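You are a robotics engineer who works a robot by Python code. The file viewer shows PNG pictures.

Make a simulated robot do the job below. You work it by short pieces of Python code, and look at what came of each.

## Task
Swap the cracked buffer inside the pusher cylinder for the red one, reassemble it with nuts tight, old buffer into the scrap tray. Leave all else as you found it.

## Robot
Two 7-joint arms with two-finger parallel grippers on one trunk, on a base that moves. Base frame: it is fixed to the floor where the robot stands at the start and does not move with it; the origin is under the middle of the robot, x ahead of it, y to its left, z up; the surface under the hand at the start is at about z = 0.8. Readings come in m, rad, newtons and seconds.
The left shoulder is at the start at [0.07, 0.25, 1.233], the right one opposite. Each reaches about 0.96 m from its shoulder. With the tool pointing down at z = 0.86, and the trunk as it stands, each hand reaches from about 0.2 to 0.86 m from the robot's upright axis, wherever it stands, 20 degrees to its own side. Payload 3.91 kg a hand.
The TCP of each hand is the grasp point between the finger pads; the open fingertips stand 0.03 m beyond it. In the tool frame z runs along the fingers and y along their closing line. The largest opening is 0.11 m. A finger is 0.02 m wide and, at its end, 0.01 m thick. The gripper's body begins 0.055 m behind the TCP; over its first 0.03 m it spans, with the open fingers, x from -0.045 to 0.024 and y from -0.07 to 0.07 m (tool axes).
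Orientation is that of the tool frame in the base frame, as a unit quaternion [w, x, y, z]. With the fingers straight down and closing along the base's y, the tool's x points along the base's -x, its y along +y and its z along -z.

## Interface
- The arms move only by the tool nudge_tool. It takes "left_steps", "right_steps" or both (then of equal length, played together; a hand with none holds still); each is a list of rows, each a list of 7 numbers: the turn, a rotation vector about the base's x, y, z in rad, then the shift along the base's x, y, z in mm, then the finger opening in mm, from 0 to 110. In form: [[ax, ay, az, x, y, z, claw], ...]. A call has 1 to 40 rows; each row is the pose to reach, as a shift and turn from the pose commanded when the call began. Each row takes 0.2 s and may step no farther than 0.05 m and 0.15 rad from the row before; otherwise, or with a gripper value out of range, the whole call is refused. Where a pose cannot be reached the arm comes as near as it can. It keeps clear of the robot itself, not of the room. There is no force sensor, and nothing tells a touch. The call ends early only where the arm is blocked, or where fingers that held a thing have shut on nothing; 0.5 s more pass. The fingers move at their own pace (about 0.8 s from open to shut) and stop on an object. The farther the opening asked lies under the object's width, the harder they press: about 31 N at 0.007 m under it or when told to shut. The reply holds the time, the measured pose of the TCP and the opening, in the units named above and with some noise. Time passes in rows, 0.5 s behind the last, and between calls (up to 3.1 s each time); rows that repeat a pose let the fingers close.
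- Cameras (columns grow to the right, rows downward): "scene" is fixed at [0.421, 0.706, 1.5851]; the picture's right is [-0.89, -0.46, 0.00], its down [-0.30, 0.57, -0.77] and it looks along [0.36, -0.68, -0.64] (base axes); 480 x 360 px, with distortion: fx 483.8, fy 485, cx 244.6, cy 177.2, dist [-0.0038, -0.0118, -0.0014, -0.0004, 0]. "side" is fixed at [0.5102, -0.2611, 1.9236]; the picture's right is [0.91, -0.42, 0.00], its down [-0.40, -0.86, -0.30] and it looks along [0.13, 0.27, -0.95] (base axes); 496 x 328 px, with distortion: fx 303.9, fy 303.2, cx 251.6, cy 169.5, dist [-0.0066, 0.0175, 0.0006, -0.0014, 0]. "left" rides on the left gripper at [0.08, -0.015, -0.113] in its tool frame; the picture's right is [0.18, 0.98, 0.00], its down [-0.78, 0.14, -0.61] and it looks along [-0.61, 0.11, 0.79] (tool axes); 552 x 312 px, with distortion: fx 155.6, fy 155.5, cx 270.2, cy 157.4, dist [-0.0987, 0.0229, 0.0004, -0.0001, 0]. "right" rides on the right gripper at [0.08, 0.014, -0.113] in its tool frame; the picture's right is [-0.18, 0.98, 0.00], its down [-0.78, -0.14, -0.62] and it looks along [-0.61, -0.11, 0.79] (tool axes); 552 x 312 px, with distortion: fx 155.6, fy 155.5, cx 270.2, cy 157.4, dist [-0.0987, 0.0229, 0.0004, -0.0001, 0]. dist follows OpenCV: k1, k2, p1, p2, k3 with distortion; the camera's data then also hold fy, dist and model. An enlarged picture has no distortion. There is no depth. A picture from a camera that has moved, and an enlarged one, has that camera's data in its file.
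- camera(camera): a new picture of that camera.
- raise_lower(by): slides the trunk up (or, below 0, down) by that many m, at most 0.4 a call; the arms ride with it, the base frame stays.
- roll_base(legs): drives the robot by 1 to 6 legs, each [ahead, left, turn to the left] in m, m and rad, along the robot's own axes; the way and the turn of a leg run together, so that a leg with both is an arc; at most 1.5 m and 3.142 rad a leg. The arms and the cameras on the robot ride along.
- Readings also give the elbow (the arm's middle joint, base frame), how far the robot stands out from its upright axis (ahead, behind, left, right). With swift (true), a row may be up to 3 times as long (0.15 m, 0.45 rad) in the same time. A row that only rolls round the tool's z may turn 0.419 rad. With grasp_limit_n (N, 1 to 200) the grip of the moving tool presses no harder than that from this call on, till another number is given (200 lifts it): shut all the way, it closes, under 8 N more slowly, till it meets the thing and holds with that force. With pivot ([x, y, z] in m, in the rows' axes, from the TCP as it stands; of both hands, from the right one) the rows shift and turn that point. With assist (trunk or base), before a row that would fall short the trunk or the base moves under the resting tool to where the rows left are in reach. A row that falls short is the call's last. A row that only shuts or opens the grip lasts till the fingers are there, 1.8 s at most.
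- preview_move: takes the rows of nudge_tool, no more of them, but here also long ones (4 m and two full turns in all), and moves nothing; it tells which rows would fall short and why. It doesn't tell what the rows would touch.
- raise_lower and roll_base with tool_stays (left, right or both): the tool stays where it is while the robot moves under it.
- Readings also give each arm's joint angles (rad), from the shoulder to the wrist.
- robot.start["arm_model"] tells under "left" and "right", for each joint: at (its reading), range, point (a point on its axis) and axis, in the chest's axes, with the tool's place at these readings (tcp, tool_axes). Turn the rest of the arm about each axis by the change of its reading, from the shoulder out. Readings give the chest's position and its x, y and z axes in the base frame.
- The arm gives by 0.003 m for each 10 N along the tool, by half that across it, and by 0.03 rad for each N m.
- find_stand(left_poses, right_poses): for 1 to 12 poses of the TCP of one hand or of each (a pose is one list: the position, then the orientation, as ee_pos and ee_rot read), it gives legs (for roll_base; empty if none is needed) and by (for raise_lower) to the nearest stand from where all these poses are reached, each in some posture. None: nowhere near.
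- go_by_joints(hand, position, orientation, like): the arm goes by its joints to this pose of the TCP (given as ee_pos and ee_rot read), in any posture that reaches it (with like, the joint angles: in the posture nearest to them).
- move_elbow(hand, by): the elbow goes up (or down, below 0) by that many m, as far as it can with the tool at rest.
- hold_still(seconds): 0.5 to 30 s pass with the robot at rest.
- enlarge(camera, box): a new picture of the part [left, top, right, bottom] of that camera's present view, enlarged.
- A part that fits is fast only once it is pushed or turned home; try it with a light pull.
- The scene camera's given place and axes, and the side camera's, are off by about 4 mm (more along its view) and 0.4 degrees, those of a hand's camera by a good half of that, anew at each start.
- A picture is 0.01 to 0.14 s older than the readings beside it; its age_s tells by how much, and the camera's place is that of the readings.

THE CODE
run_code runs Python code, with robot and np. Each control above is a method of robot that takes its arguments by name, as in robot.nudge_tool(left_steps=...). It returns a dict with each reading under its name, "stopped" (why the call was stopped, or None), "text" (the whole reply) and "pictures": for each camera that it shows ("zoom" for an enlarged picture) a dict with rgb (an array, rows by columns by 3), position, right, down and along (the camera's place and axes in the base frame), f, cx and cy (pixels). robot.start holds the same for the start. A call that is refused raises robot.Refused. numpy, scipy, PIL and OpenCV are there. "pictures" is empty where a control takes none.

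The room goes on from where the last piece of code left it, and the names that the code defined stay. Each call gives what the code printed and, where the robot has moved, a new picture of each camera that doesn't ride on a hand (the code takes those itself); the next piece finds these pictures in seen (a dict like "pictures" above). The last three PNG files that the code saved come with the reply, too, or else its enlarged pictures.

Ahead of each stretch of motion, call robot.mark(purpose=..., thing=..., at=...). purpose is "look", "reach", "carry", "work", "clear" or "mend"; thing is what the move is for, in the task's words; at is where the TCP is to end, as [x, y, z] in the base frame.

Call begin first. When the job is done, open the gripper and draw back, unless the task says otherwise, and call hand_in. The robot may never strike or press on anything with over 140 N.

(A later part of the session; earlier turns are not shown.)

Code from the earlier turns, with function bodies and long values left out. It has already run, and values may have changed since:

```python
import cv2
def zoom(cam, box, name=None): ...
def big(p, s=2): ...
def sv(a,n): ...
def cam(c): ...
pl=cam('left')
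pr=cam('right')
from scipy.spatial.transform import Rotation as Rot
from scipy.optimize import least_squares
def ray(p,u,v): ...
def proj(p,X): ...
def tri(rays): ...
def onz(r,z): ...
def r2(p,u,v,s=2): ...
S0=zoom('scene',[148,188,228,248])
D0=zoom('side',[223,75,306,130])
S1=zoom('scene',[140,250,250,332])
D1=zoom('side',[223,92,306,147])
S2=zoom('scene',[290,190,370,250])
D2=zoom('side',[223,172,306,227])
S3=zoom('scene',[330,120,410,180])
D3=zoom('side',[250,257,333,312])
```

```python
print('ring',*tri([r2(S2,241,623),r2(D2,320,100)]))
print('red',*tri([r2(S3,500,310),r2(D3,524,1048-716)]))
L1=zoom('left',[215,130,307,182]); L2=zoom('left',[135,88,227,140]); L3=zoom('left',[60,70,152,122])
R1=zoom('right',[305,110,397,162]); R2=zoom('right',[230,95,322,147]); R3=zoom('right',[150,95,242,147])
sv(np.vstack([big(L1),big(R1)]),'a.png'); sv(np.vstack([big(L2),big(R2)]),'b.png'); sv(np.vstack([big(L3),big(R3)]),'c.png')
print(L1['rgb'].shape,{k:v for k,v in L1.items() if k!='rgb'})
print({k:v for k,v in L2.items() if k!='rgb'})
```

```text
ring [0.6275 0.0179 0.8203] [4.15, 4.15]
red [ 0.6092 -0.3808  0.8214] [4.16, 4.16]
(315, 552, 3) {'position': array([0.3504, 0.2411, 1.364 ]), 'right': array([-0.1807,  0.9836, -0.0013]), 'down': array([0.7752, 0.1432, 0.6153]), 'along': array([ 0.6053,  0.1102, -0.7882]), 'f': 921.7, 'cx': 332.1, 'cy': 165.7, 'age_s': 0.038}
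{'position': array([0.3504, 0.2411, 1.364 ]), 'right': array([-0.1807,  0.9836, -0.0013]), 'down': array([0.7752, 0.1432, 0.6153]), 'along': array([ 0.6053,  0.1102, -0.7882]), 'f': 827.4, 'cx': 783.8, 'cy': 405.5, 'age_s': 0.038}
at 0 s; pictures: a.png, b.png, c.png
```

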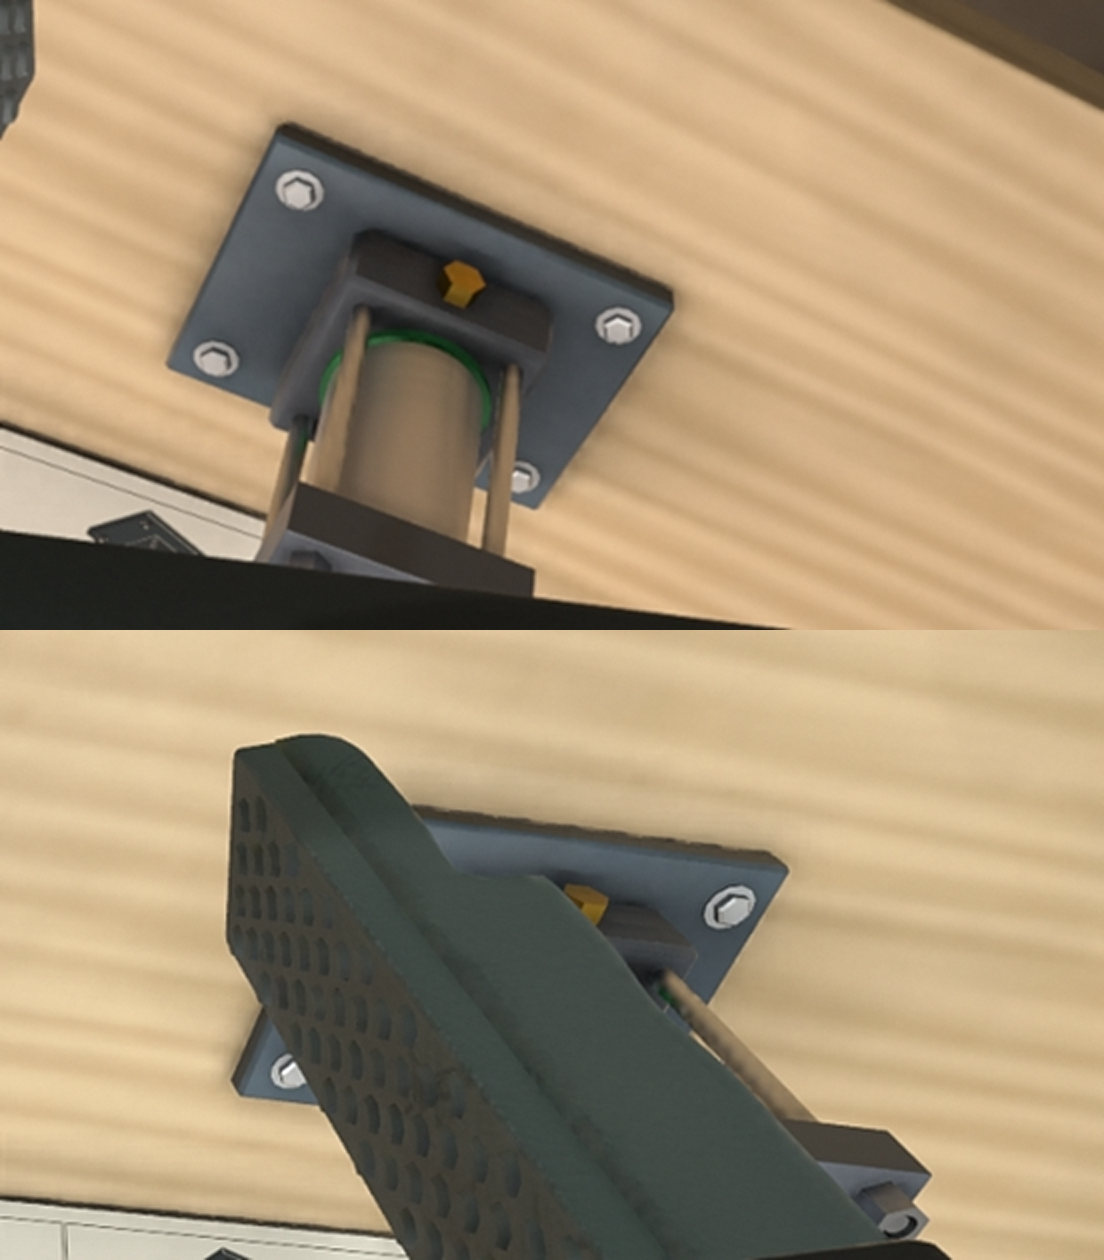

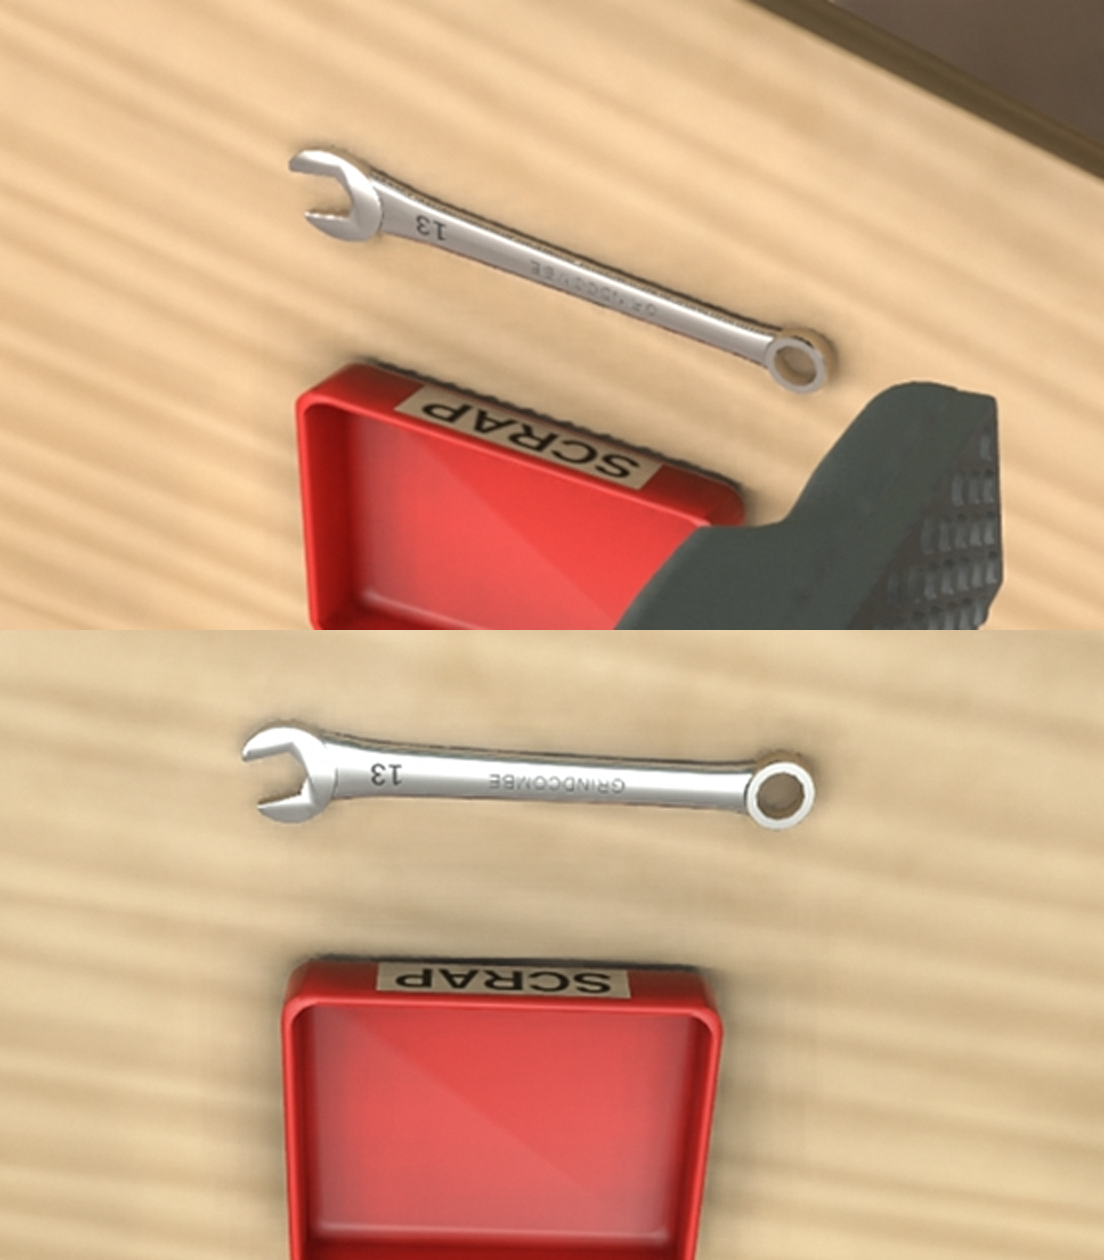

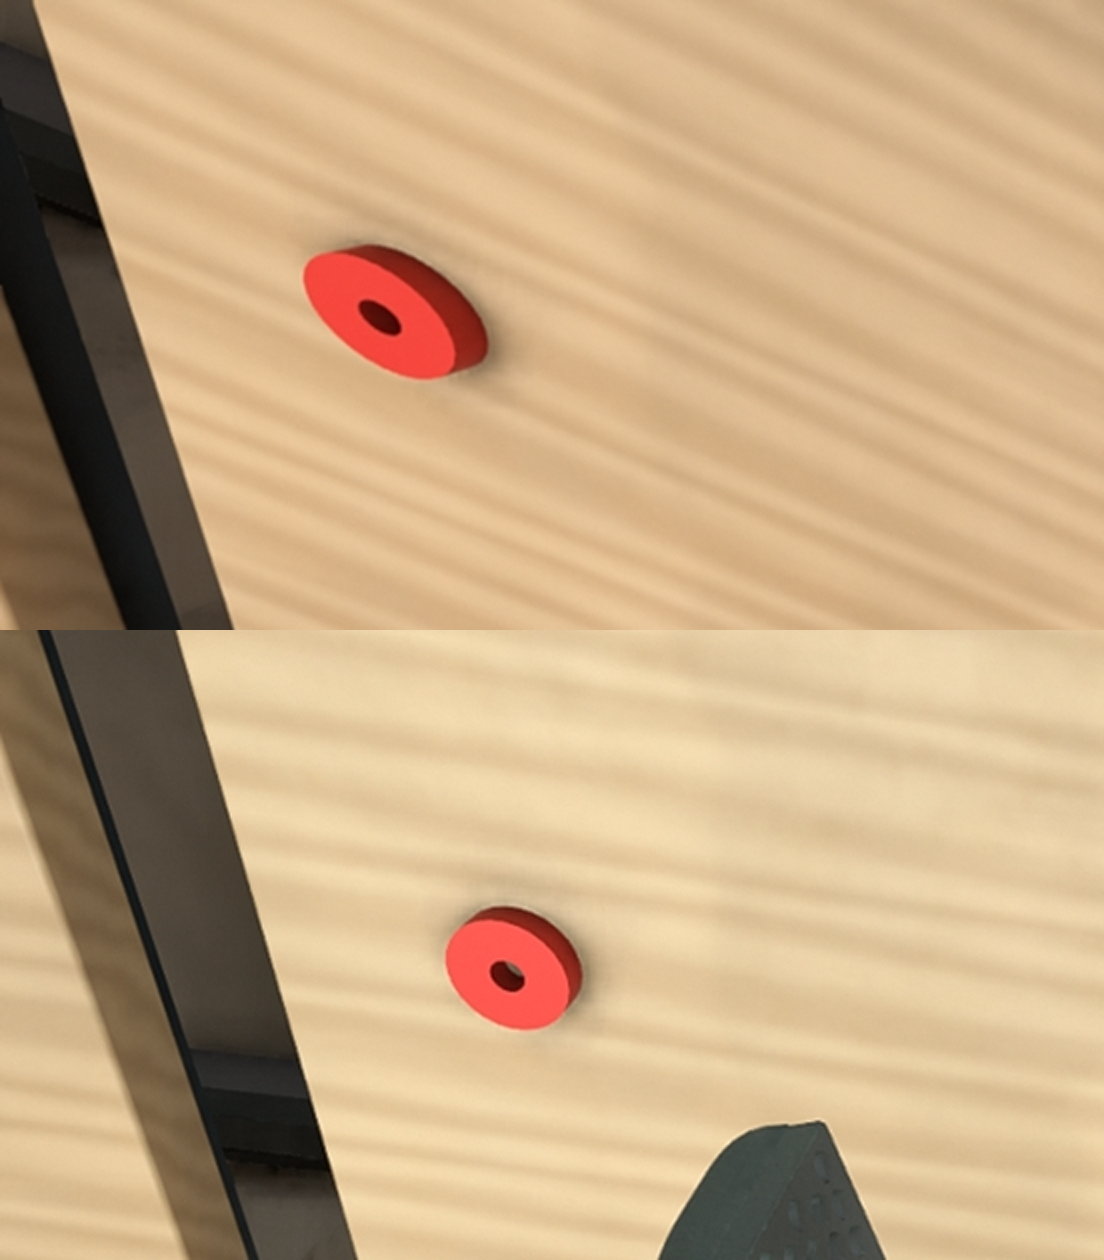

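```python
sv(big(D1),'a.png')
OBS=[]
def ob(c,p,name,u,v,s=2,sig=0.6):
    q={k:p[k] for k in p if k!='rgb'}
    OBS.append(dict(c=c,p=q,n=name,uv=np.array([(u+0.5)/s-0.5,(v+0.5)/s-0.5]),sig=sig))
for n,a,b in [('A0',(441,609),(409,180)),('B0',(192,403),(604,158)),('D0',(747,405),(435,350)),('capD',(853,465),(401,404)),('capB',(101,462),(628,146))]:
    ob('scene',S0,n,*a); ob('side',D0,n,*b)
ob('scene',S1,'boltA',373,558); ob('side',D0,'boltA',348,356); ob('left',L1,'boltA',618,329); ob('right',R1,'boltA',733,909-630)
ob('scene',S1,'boltD',806,226); ob('left',L1,'boltD',297,193)
ob('scene',S1,'boltB',129,323); ob('left',L1,'boltB',518,480,sig=1)
ob('scene',S1,'capAlow',397,80); ob('left',L1,'capAlow',535,570); ob('right',R1,'capAlow',888,1132-630)
ob('scene',S0,'capDlow',858,561); ob('left',L1,'capDlow',301,482); ob('side',D0,'capDlow',402,439)
ob('scene',S1,'capA',387,8);ob('right',R1,'capA',931,1175-630); ob('side',D0,'capA',370,174)
ob('right',R1,'A0',900,1222-630,sig=1)
ob('scene',S2,'ring',241,623); ob('side',D2,'ring',320,100); ob('left',L2,'ring',796,363); ob('right',R2,'ring',780,796-630)
ob('scene',S2,'tip1',645,157); ob('side',D2,'tip1',463,579); ob('left',L2,'tip1',305,218); ob('right',R2,'tip1',257,808-630)
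ob('scene',S2,'tip2',713,178); ob('side',D2,'tip2',424,600); ob('left',L2,'tip2',290,168); ob('right',R2,'tip2',243,755-630)
ob('scene',S3,'red',500,310); ob('side',D3,'red',524,1048-716); ob('left',L3,'red',380,317); ob('right',R3,'red',507,976-630)
CAMS=['scene','side','left','right']
CAL={c:np.zeros(6) for c in CAMS}
KNOWN={}
def fix(c,p,cal=None,extra=None):
    k=CAL[c] if cal is None else cal
    if extra is not None: k=k+extra
    M=np.c_[p['right'],p['down'],p['along']]
    U,_,Vt=np.linalg.svd(M); M=U@Vt
    M2=M@Rot.from_rotvec(k[3:]).as_matrix()
    q=dict(p); q['position']=p['position']+M@k[:3]; q['right'],q['down'],q['along']=M2.T
    return q
PTS={}; EXTRA=[]
def BA(verbose=True):
    names=sorted({o['n'] for o in OBS if sum(o['n']==x['n'] for x in OBS)>1 or o['n'] in KNOWN})
    obs=[o for o in OBS if o['n'] in names]
    poses=sorted({(o['c'],)+tuple(o['p']['position']) for o in obs if o['c'] in('left','right')})
    X0=[]
    for n in names:
        if n in KNOWN: X0.append(KNOWN[n][0])
        elif n in PTS: X0.append(PTS[n])
        else: X0.append(tri([ray(fix(o['c'],o['p']),*o['uv']) for o in obs if o['n']==n])[0])
    x0=np.r_[np.concatenate([CAL[c] for c in CAMS]),np.zeros(6*len(poses)),np.ravel(X0)]
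    sg={'scene':np.r_[.003,.003,.006,.005,.005,.005],'side':np.r_[.003,.003,.006,.005,.005,.005],'left':np.r_[.0015,.0015,.003,.003,.003,.003],'right':np.r_[.0015,.0015,.003,.003,.003,.003]}
    def res(x,det=False):
        cal={c:x[6*i:6*i+6] for i,c in enumerate(CAMS)}
        pe=x[24:24+6*len(poses)].reshape(-1,6); X=dict(zip(names,x[24+6*len(poses):].reshape(-1,3)))
        r=[]
        for o in obs:
            e=pe[poses.index((o['c'],)+tuple(o['p']['position']))] if o['c'] in('left','right') else None
            r.append((proj(fix(o['c'],o['p'],cal[o['c']],e),X[o['n']])[0]-o['uv'])/o['sig'])
        if det: return cal,X,r
        for c in CAMS: r.append(cal[c]/sg[c])
        r.append((pe/np.r_[.0004,.0004,.0004,.0015,.0015,.0015]).ravel())
        for n in KNOWN:
            if n in X: r.append((X[n]-KNOWN[n][0])/KNOWN[n][1])
        for f in EXTRA: r.append(np.atleast_1d(f(X,cal)))
        return np.concatenate(r)
    s=least_squares(res,x0,x_scale=0.001,loss='soft_l1',f_scale=2)
    cal,X,r=res(s.x,True); CAL.update(cal); PTS.update(X)
    if verbose:
        for c in CAMS: print(c,CAL[c]*1000)
        for n in names: print(n,X[n])
        print('bad',[(o['c'],o['n'],np.round(e,1)) for o,e in zip(obs,r) if np.linalg.norm(e)>2.5])
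EXTRA.append(lambda X,cal: np.array([X['A0'][2]-X['B0'][2],X['A0'][2]-X['D0'][2],X['boltA'][2]-X['boltD'][2],X['boltA'][2]-X['boltB'][2],X['capA'][2]-X['capB'][2],X['capA'][2]-X['capD'][2]])/0.0002)
BA()
```

```text
scene [-0.5333 -1.6263 -7.8762 -1.4265 -4.747   4.5121]
side [-0.3001 -1.569   1.1733 -6.142  -0.4332  2.1508]
left [-0.6225 -0.5614  1.1439 -0.9065 -1.536   0.2178]
right [ 0.1402 -0.0772  0.0088  0.0827  1.6538 -0.303 ]
A0 [0.774  0.2604 0.9854]
B0 [0.8296 0.2424 0.9854]
D0 [0.7563 0.2054 0.9855]
boltA [0.7712 0.2979 0.8192]
boltB [0.8542 0.2711 0.8192]
boltD [0.7318 0.1767 0.8192]
capA [0.7673 0.2741 0.9733]
capAlow [0.7672 0.2742 0.9524]
capB [0.8425 0.2495 0.9733]
capD [0.7426 0.199  0.9734]
capDlow [0.7428 0.1989 0.9527]
red [ 0.6101 -0.3851  0.8152]
ring [0.629  0.0155 0.8127]
tip1 [ 0.6056 -0.1411  0.8085]
tip2 [ 0.5913 -0.142   0.8078]
bad [('left', 'ring', array([-0.8,  2.4])), ('left', 'tip1', array([-0.3, -3.6])), ('right', 'tip2', array([-0.5,  3.5]))]
at 0 s; pictures: a.png
```

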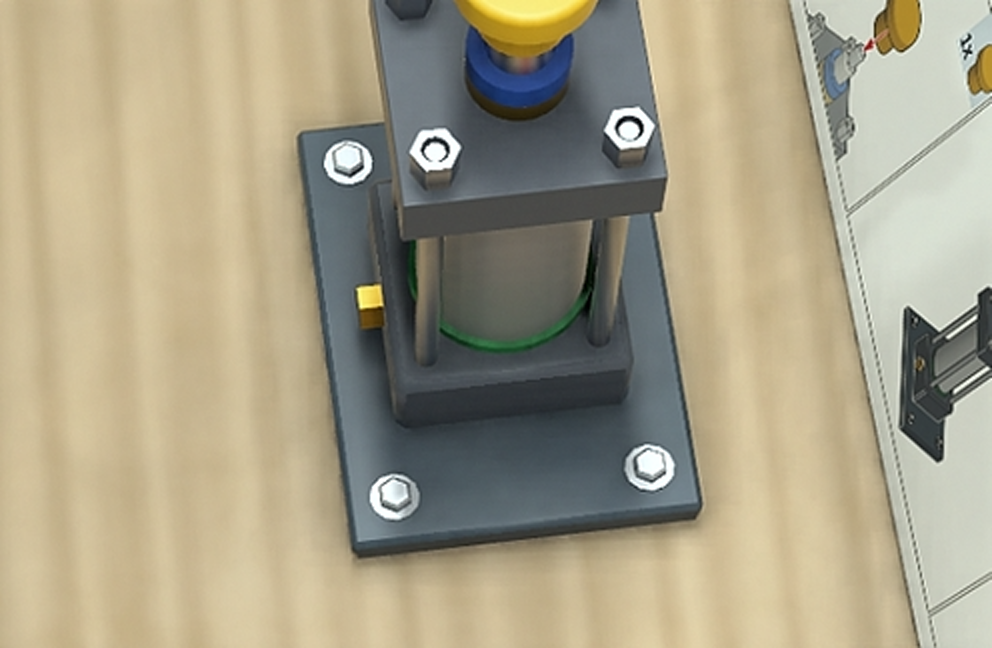

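```python
ob('side',D1,'boltD',395,492); ob('side',D1,'boltC',650,463); ob('left',L1,'boltC',213,361)
BA(False)
def F(c,p,u,v,s=2): return r2(fix(c,p),u,v,s)
sd=cam('side'); sc=cam('scene')
for uv in [(204,2),(214,125),(444,292),(270,313),(365,2)]:
    print('table',uv,onz(F('side',sd,*uv,s=1),0.803))
for n,a,b in [('topL',(33,150),(340,41)),('topR',(206,73),(373,155)),('botR',(251,196),(308,182)),('botL',(106,288),(289,86))]:
    print(n,*tri([F('scene',sc,*a,s=1),F('side',sd,*b,s=1)]))
print('tray',[onz(F('side',D2,*uv),0.833) for uv in [(520,75),(845,8),(960,430),(620,505)]])
for uv in [(0,360),(0,200),(260,360),(130,360),(60,330)]:
    print('scene view',uv,onz(F('scene',sc,*uv,s=1),0.803))
print('knob',tri([F('scene',S0,441,146),F('side',D0,526,156)]))
C0=onz(F('side',D0,628,329),PTS['A0'][2]); print(C0,PTS['A0'],PTS['B0'],PTS['D0'])
G1=zoom('scene',[350,80,480,240]); G2=zoom('side',[60,0,200,120]); G3=zoom('left',[130,100,410,258])
sv(big(G1),'a.png'); sv(big(G2),'b.png'); sv(big(G3),'c.png')
```

```text
table (204, 2) [0.8019 0.8891 0.803 ]
table (214, 125) [0.5982 0.2899 0.803 ]
table (444, 292) [ 1.0677 -0.6232  0.803 ]
table (270, 313) [ 0.4981 -0.4306  0.803 ]
table (365, 2) [1.4807 0.5718 0.803 ]
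topL [1.0864 0.2667 1.0708] [0.85, 0.85]
topR [ 0.9671 -0.133   1.0674] [3.18, 3.18]
botR [ 0.8273 -0.0809  0.7908] [5.57, 5.57]
botL [0.9462 0.3146 0.8144] [4.48, 4.48]
tray [array([ 0.6879, -0.0085,  0.833 ]), array([ 0.7911, -0.0324,  0.833 ]), array([ 0.7609, -0.1674,  0.833 ]), array([ 0.6562, -0.1439,  0.833 ])]
scene view (0, 360) [1.0127 0.5176 0.803 ]
scene view (0, 200) [1.349  0.2229 0.803 ]
scene view (260, 360) [0.6065 0.3059 0.803 ]
scene view (130, 360) [0.8091 0.4111 0.803 ]
scene view (60, 330) [0.9618 0.4232 0.803 ]
knob (array([0.7923, 0.2243, 1.0377]), [0.09, 0.09])
[0.8108 0.1876 0.9856] [0.774  0.2604 0.9856] [0.8295 0.2424 0.9855] [0.7563 0.2054 0.9856]
at 0 s; pictures: a.png, b.png, c.png
```

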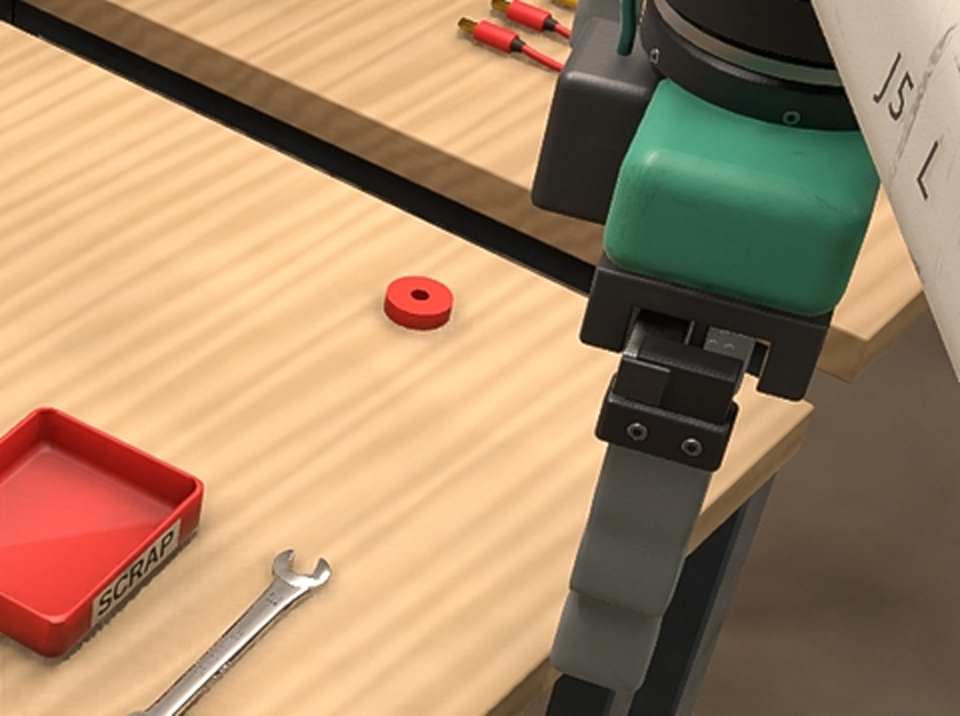

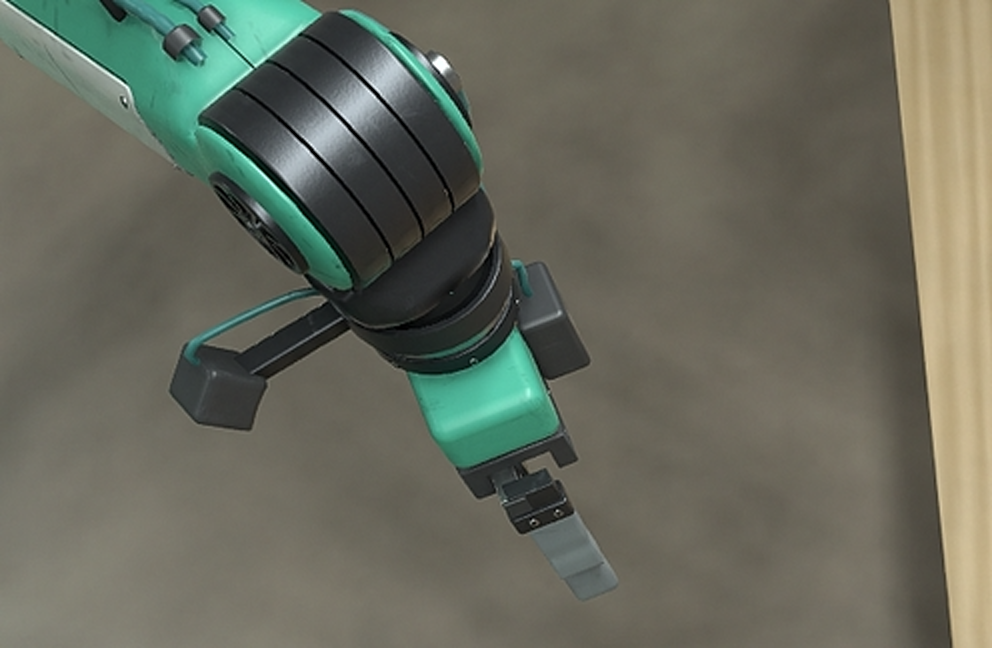

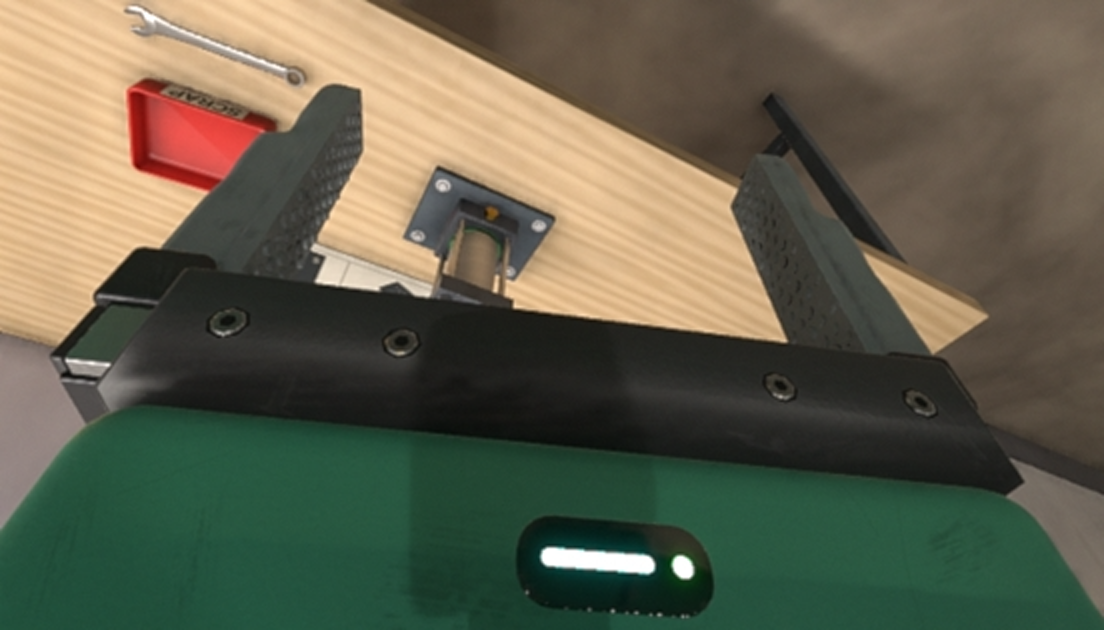

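```python
def Rq(q): return Rot.from_quat([q[1],q[2],q[3],q[0]])
def qR(R): q=R.as_quat(); return [q[3],q[0],q[1],q[2]]
st=robot.start
def toolray(r,pos,R): return R.inv().apply(r[0]-pos), R.inv().apply(r[1])
def onx(r,x): o,d=r; return o+d*(x-o[0])/d[0]
pR=np.array(st['right_ee_pos']); RR=Rq(st['right_ee_rot']); pL=np.array(st['left_ee_pos']); RL=Rq(st['left_ee_rot'])
print(st['right_ee_rot'],st['right_ee_pos'])
for uv in [(236,750),(330,735),(370,760),(457,872),(540,877),(650,990),(770,1110),(870,1235)]:
    print(uv,onx(toolray(F('right',R1,uv[0],uv[1]-630),pR,RR),0.01)*1000)
print('back',onx(toolray(F('right',R1,228,940-630),pR,RR),-0.01)*1000)
for uv in [(360,90),(330,85),(290,131),(266,132),(215,185),(165,245),(135,250),(95,297),(757,155),(782,158),(810,205),(835,218),(935,355)]:
    print(uv,onx(toolray(F('left',G3,*uv),pL,RL),0.01)*1000)
def ony(r,y): o,d=r; return o+d*(y-o[1])/d[1]
for uv,y in [((592,365),-0.02),((540,263),-0.02),((250,428),-0.025),((170,395),-0.025),((578,458),-0.05),((478,497),-0.05),((620,585),-0.06),((582,600),-0.06)]:
    print(uv,ony(toolray(F('side',G2,*uv),pL,RL),y)*1000)
AM=st['arm_model']
def fk(h,q):
    m=AM[h]; T=np.eye(4); pts=[]
    for i in range(7):
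        a=np.array(m['axis'][i]); a/=np.linalg.norm(a); p=np.array(m['point'][i])
        pts.append((T@np.r_[p,1])[:3])
        R=Rot.from_rotvec(a*(q[i]-m['at'][i])).as_matrix(); A=np.eye(4); A[:3,:3]=R; A[:3,3]=p-R@p; T=T@A
    return (T@np.r_[m['tcp'],1])[:3], T[:3,:3]@np.array(m['tool_axes']).T, np.array(pts)
print(fk('right',st['right_joint angles']))
r=robot.preview_move(right_steps=[[0,0,-0.3,80,80,-200,60]]); print(r['text']); print(r.keys())
```

```text
[-0.001, -0.001, 1.0, -0.001] [0.4968, -0.0537, 1.2409]
(236, 750) [10.     57.1563 28.3046]
(330, 735) [10.     65.0641 28.1679]
(370, 760) [10.     66.4417 22.3811]
(457, 872) [10.     65.9197  2.4541]
(540, 877) [10.     70.8177 -0.0458]
(650, 990) [ 10.      71.1483 -15.9821]
(770, 1110) [ 10.      71.5909 -29.7457]
(870, 1235) [ 10.      70.8423 -41.2345]
back [-10.      57.6424  29.7188]
(360, 90) [ 10.     -55.4423  28.7749]
(330, 85) [ 10.     -63.2658  28.8157]
(290, 131) [ 10.     -64.2598   2.9142]
(266, 132) [ 10.     -68.7749   0.9381]
(215, 185) [ 10.     -69.8114 -20.8586]
(165, 245) [ 10.     -69.5826 -39.0188]
(135, 250) [ 10.     -73.1841 -41.0749]
(95, 297) [ 10.     -72.8194 -51.8697]
(757, 155) [10.     57.4449 28.9138]
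(782, 158) [10.     65.4476 29.6129]
(810, 205) [10.     64.9281  5.8686]
(835, 218) [10.     70.0263  1.4682]
(935, 355) [ 10.      72.0265 -41.9888]
(592, 365) [-45.6228 -20.     -68.2356]
(540, 263) [ -46.3182  -20.     -132.53  ]
(250, 428) [  84.0957  -25.     -110.3366]
(170, 395) [  98.5301  -25.     -140.766 ]
(578, 458) [-23.7231 -50.     -53.6294]
(478, 497) [ 21.4542 -50.     -53.627 ]
(620, 585) [-11.1708 -60.      31.9505]
(582, 600) [  7.9631 -60.      31.7545]
(array([ 0.4891, -0.056 ,  0.0111]), array([[-1.    ,  0.0007,  0.0061],
       [ 0.0007,  1.    ,  0.0003],
       [-0.0061,  0.0003, -1.    ]]), array([[ 0.0655, -0.1754,  0.0004],
       [ 0.0655, -0.251 ,  0.0004],
       [ 0.1738, -0.2999,  0.0176],
       [ 0.4328, -0.3967,  0.0659],
       [ 0.4634, -0.2902,  0.1124],
       [ 0.488 , -0.0561,  0.2011],
       [ 0.4884, -0.0561,  0.1461]]))
every row is in reach
dict_keys(['stopped', 'text', 'every row is in reach', 'pictures'])
at 0 s; pictures: scene, side
```

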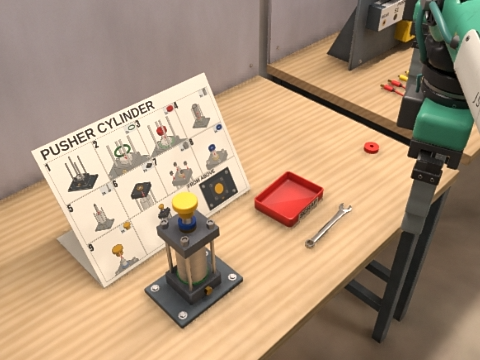

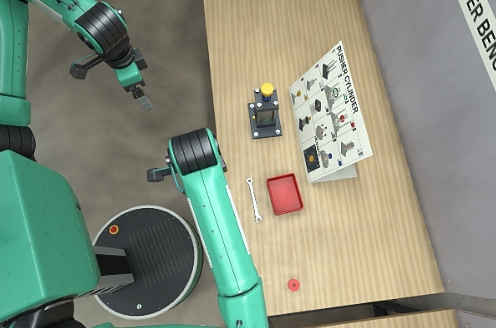

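```python
a=[zoom('scene',b)['rgb'] for b in ([86,198,122,225],[108,240,144,267],[62,150,92,172],[113,174,133,189])]
sv(np.vstack([np.hstack([x[:355] for x in a[:2]]),np.hstack([x[:355] for x in a[2:]])]),'a.png')
a=[zoom('scene',b)['rgb'] for b in ([300,235,320,250],[335,199,357,216],[166,158,198,182],[174,232,196,249])]
sv(np.vstack([np.hstack([x[:355,:470] for x in a[:2]]),np.hstack([x[:355,:470] for x in a[2:]])]),'b.png')
# noise of readings
P=[]
for i in range(8):
    r=robot.camera(camera='right'); P.append(np.r_[r['pictures']['right']['position'],r['pictures']['right']['along']])
print(np.array(P)); print(r.keys(), r['text'])
```

```text
[[ 0.4179 -0.0391  1.3527  0.6058 -0.1095 -0.7881]
 [ 0.4179 -0.0391  1.3527  0.6058 -0.1095 -0.7881]
 [ 0.4179 -0.0391  1.3527  0.6058 -0.1095 -0.7881]
 [ 0.4179 -0.0391  1.3527  0.6058 -0.1095 -0.7881]
 [ 0.4179 -0.0391  1.3527  0.6058 -0.1095 -0.7881]
 [ 0.4179 -0.0391  1.3527  0.6058 -0.1095 -0.7881]
 [ 0.4179 -0.0391  1.3527  0.6058 -0.1095 -0.7881]
 [ 0.4179 -0.0391  1.3527  0.6058 -0.1095 -0.7881]]
dict_keys(['stopped', 'text', 'taken', 'pictures']) taken
at 0 s; pictures: a.png, b.png
```

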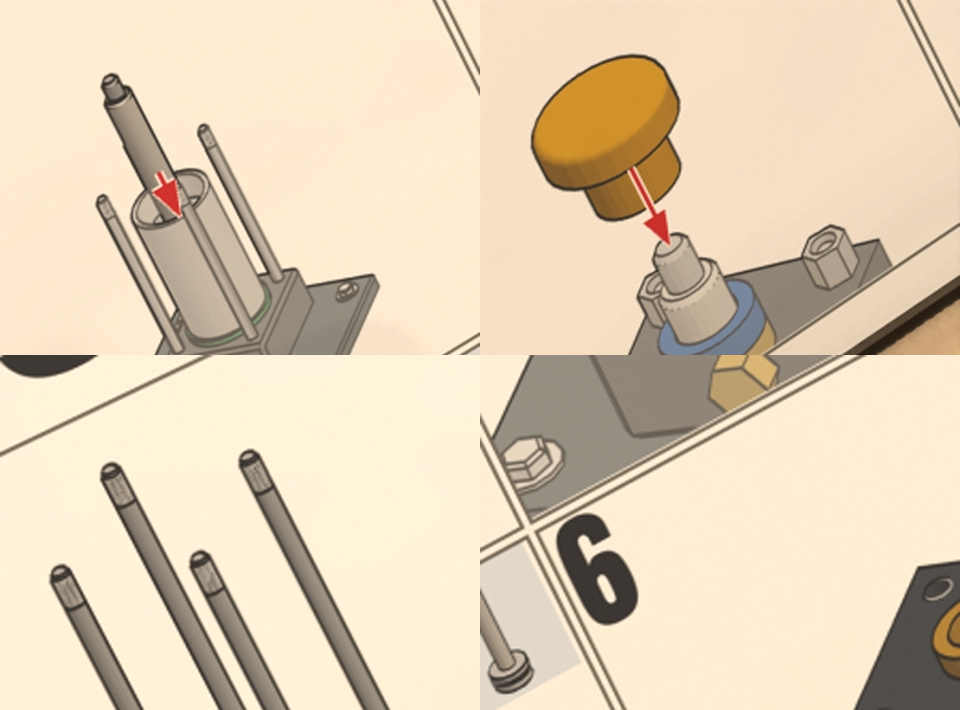

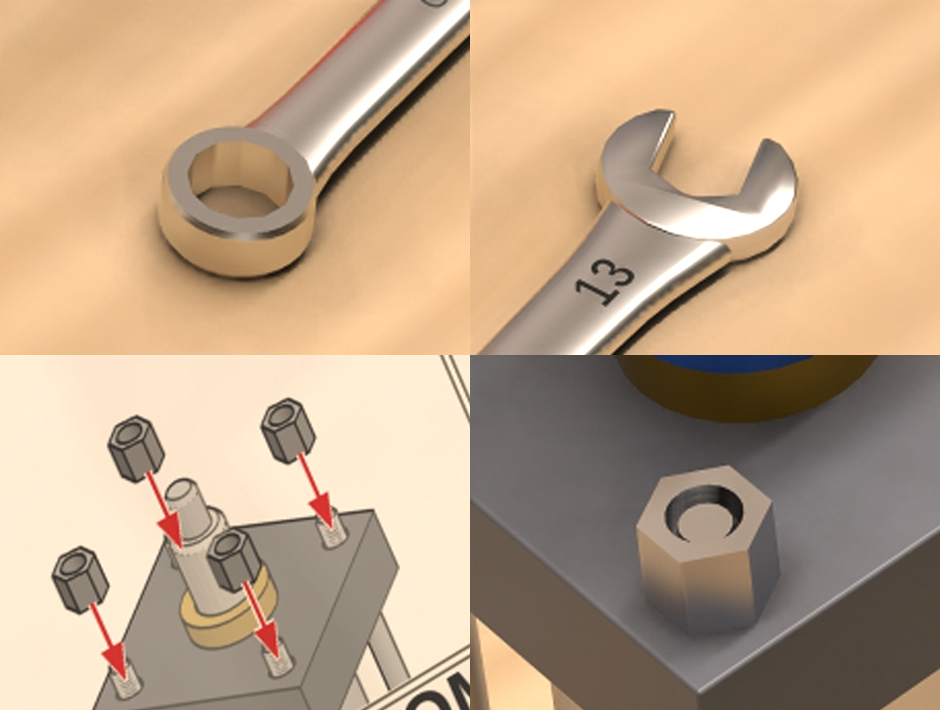

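```python
def rect(c,p,ctr,z,half=0.02,res=0.0001,yaw=0,grid=0.005):
    # top view of plane z: picture right = +u (x turned by yaw), up = +v
    q=fix(c,p); n=int(round(2*half/res))
    a=(np.arange(n)-n/2+0.5)*res
    U,V=np.meshgrid(a,-a)
    X=np.c_[ctr[0]+U.ravel()*np.cos(yaw)-V.ravel()*np.sin(yaw),ctr[1]+U.ravel()*np.sin(yaw)+V.ravel()*np.cos(yaw),np.full(n*n,z)]
    uv=proj(q,X).reshape(n,n,2).astype(np.float32)
    im=cv2.remap(p['rgb'],uv[...,0],uv[...,1],cv2.INTER_CUBIC)
    if grid:
        k=int(round(grid/res))
        for i in range((n//2)%k,n,k):
            for j in range((n//2)%k,n,k): cv2.circle(im,(i,j),1,(0,255,255),-1)
        cv2.drawMarker(im,(n//2,n//2),(255,0,255),cv2.MARKER_CROSS,12,1)
    return im
SZ={'scene':(480,360),'side':(496,328),'left':(552,312),'right':(552,312)}
def zat(c,X,k=6):
    p=cam(c); u,v=proj(fix(c,p),X)[0]; W,H=SZ[c]; w,h=W/k,H/k
    l=int(round(np.clip(u-w/2,0,W-w))); t=int(round(np.clip(v-h/2,0,H-h)))
    return zoom(c,[l,t,min(W,l+int(round(w))),min(H,t+int(round(h)))])
NUT={'A':PTS['A0'].copy(),'B':PTS['B0'].copy(),'C':C0.copy(),'D':PTS['D0'].copy()}
sv(np.vstack([np.hstack([rect(c,p,NUT[n],NUT[n][2],0.012,0.00008) for n in 'ABCD']) for c,p in (('scene',S0),('side',D0))]),'a.png')
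sv(np.hstack([rect(c,p,[0.600,-0.133],0.809,0.02) for c,p in (('scene',S2),('side',D2),('right',R2))]),'b.png')
CC=np.mean([NUT[n] for n in 'ABCD'],0); print(CC)
def circ(im,c,p,ctr,z,r,s=2,col=(0,255,0)):
    t=np.linspace(0,2*np.pi,48,endpoint=False)
    uv=(proj(fix(c,p),np.c_[ctr[0]+r*np.cos(t),ctr[1]+r*np.sin(t),np.full(48,z)])+0.5)*s-0.5
    for u,v in uv: cv2.circle(im,(int(round(u)),int(round(v))),1,col,-1)
im=big(S0)
for z,r in [(1.0365,0.0202),(1.0275,0.0202),(1.012,0.0128),(0.9875,0.015),(0.9795,0.015),(0.9735,0.015),(0.9875,0.009)]:
    circ(im,'scene',S0,CC,z,r)
sv(im,'c.png')
```

```text
[0.7926 0.2239 0.9856]
at 0 s; pictures: a.png, b.png, c.png
```

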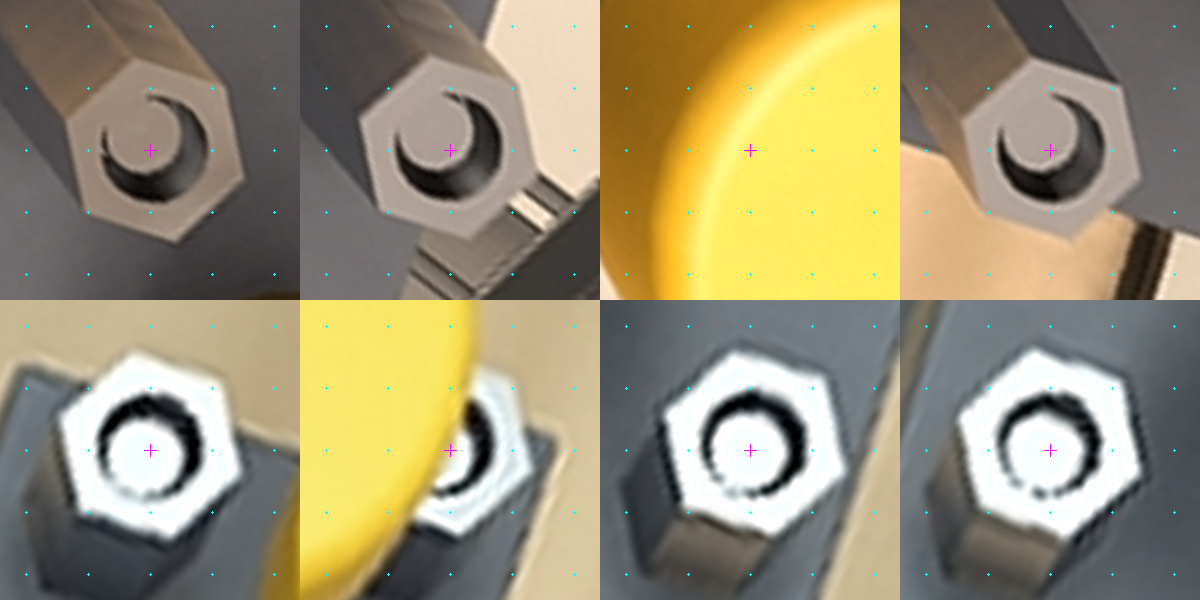

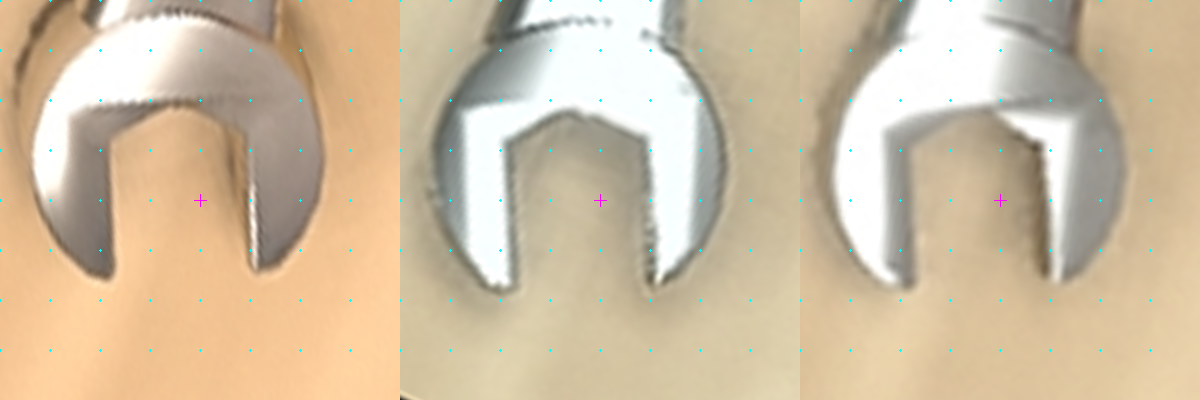

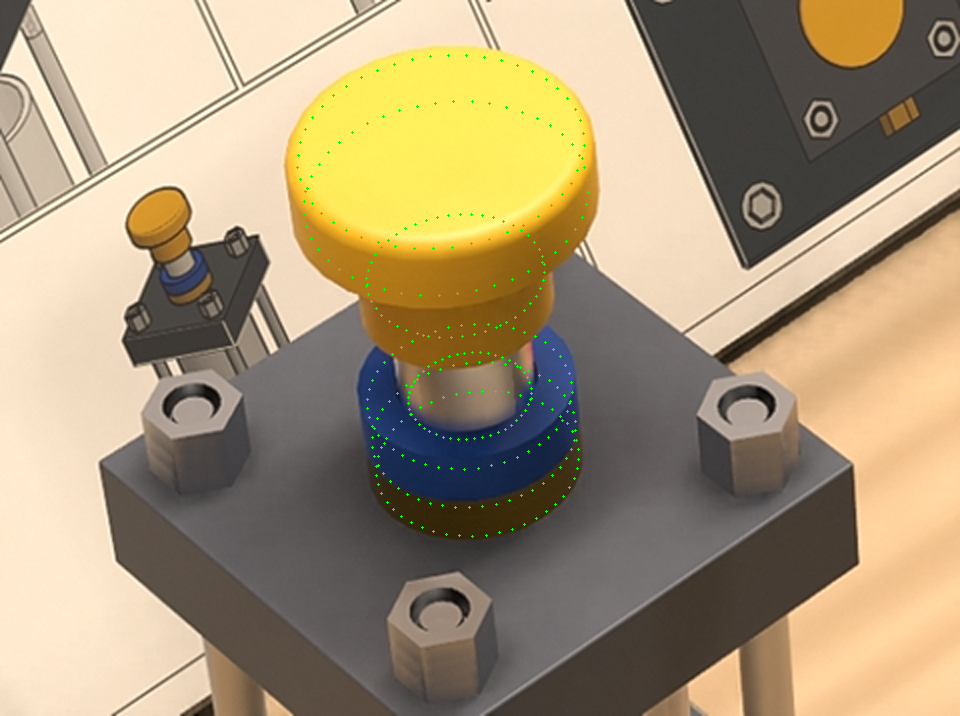

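```python
R0=Rot.from_rotvec([0,np.pi,0]); rad=np.radians
YAW=rad(-18.0)
def loc(u,v,z=0): return np.array([CC[0]+u*np.cos(YAW)-v*np.sin(YAW),CC[1]+u*np.sin(YAW)+v*np.cos(YAW),z])
def Rof(s): return Rot.from_rotvec([s[4],s[5],0])*Rot.from_rotvec([0,0,s[3]])*R0
def sof(pos,R,g,near):
    z=R.apply([0,0,1]); ax=np.cross([0,0,-1],z); n=np.linalg.norm(ax)
    tv=ax/n*np.arctan2(n,-z[2]) if n>1e-9 else np.zeros(3)
    y=(Rot.from_rotvec(tv).inv()*R*R0.inv()).as_rotvec()[2]
    y+=2*np.pi*np.round((near-y)/(2*np.pi))
    return np.r_[pos,y,tv[:2],g]
CMD={}; LAST={}
def meas(h,r=None):
    r=r or LAST['r']
    return sof(np.array(r[h+'_ee_pos']),Rq(r[h+'_ee_rot']),r[h+'_gripper_width']*1000,CMD[h][3] if h in CMD else 0)
robot.mark(purpose='reach',thing='knob of the pusher cylinder',at=[float(CC[0]),float(CC[1]),1.053])
r=robot.roll_base(legs=[[0.22,0.22,0]]); LAST['r']=r
print(r['text'])
```

```text
t: 2.7
left_ee_pos: [0.6515, 0.4728, 1.2504]
left_ee_rot: [-0.001, -0.002, 1.0, -0.001]
left_gripper_width: 0.1099
left_joint angles: [2.217, 1.005, -1.705, 2.117, 2.08, -1.74, 1.133]
left_elbow: [0.4736, 0.7933, 1.3675]
right_ee_pos: [0.7182, 0.1612, 1.2416]
right_ee_rot: [-0.001, -0.002, 1.0, -0.001]
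right_gripper_width: 0.1101
right_joint angles: [1.726, 0.419, -1.222, 1.813, -1.321, 1.932, -1.677]
right_elbow: [0.6585, -0.1776, 1.2977]
trunk travel left (down, up): [-0.668, 0.272]
robot x, y, heading: [0.2184, 0.2133, 0.003]
stands out: [0.543, 0.29, 0.651, 0.469]
chest position: [0.2249, 0.2151, 1.2329]
chest axes: [[1.0, 0.0043, -0.0033], [-0.0043, 1.0, -0.0006], [0.0033, 0.0006, 1.0]]
at 3 s; pictures: scene, side
```

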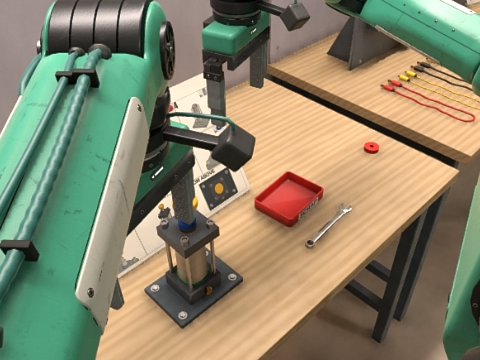

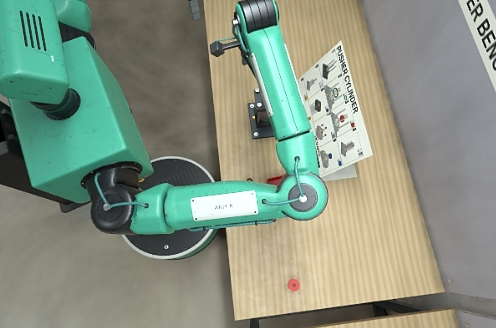

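```python
R4=zat('right',CC,4); L4=zat('left',[CC[0],CC[1],0.93],3)
sv(big(R4),'a.png'); sv(big(L4),'b.png')
def show(c,p,names,s=2):
    for n in names: print(n,np.round((proj(fix(c,p),PTS[n])[0]+.5)*s-.5,1),end='; ')
    print()
PTS['C0']=C0
show('right',R4,['A0','B0','C0','D0','capA','capB','capD','boltA','boltD','boltC']); show('left',L4,['A0','B0','C0','D0','capA','capB','capD','boltA','boltB','boltD'])
```

```text
A0 [646.6 257.7]; B0 [592.8 428.8]; C0 [427.6 404.6]; D0 [465.5 232. ]; capA [681.8 216.5]; capB [607.4 443.7]; capD [436.8 178.8]; boltA [646.6 107. ]; boltD [347.7  59.8]; boltC [316.5 270.2]; 
A0 [609.9 354.1]; B0 [591.  448.5]; C0 [467.9 398. ]; D0 [477.7 297.3]; capA [648.4 336. ]; capB [619.8 460.3]; capD [470.3 256.2]; boltA [788.9 253.5]; boltB [753.6 366.3]; boltD [577.8 148.5];
at 3 s; pictures: a.png, b.png
```

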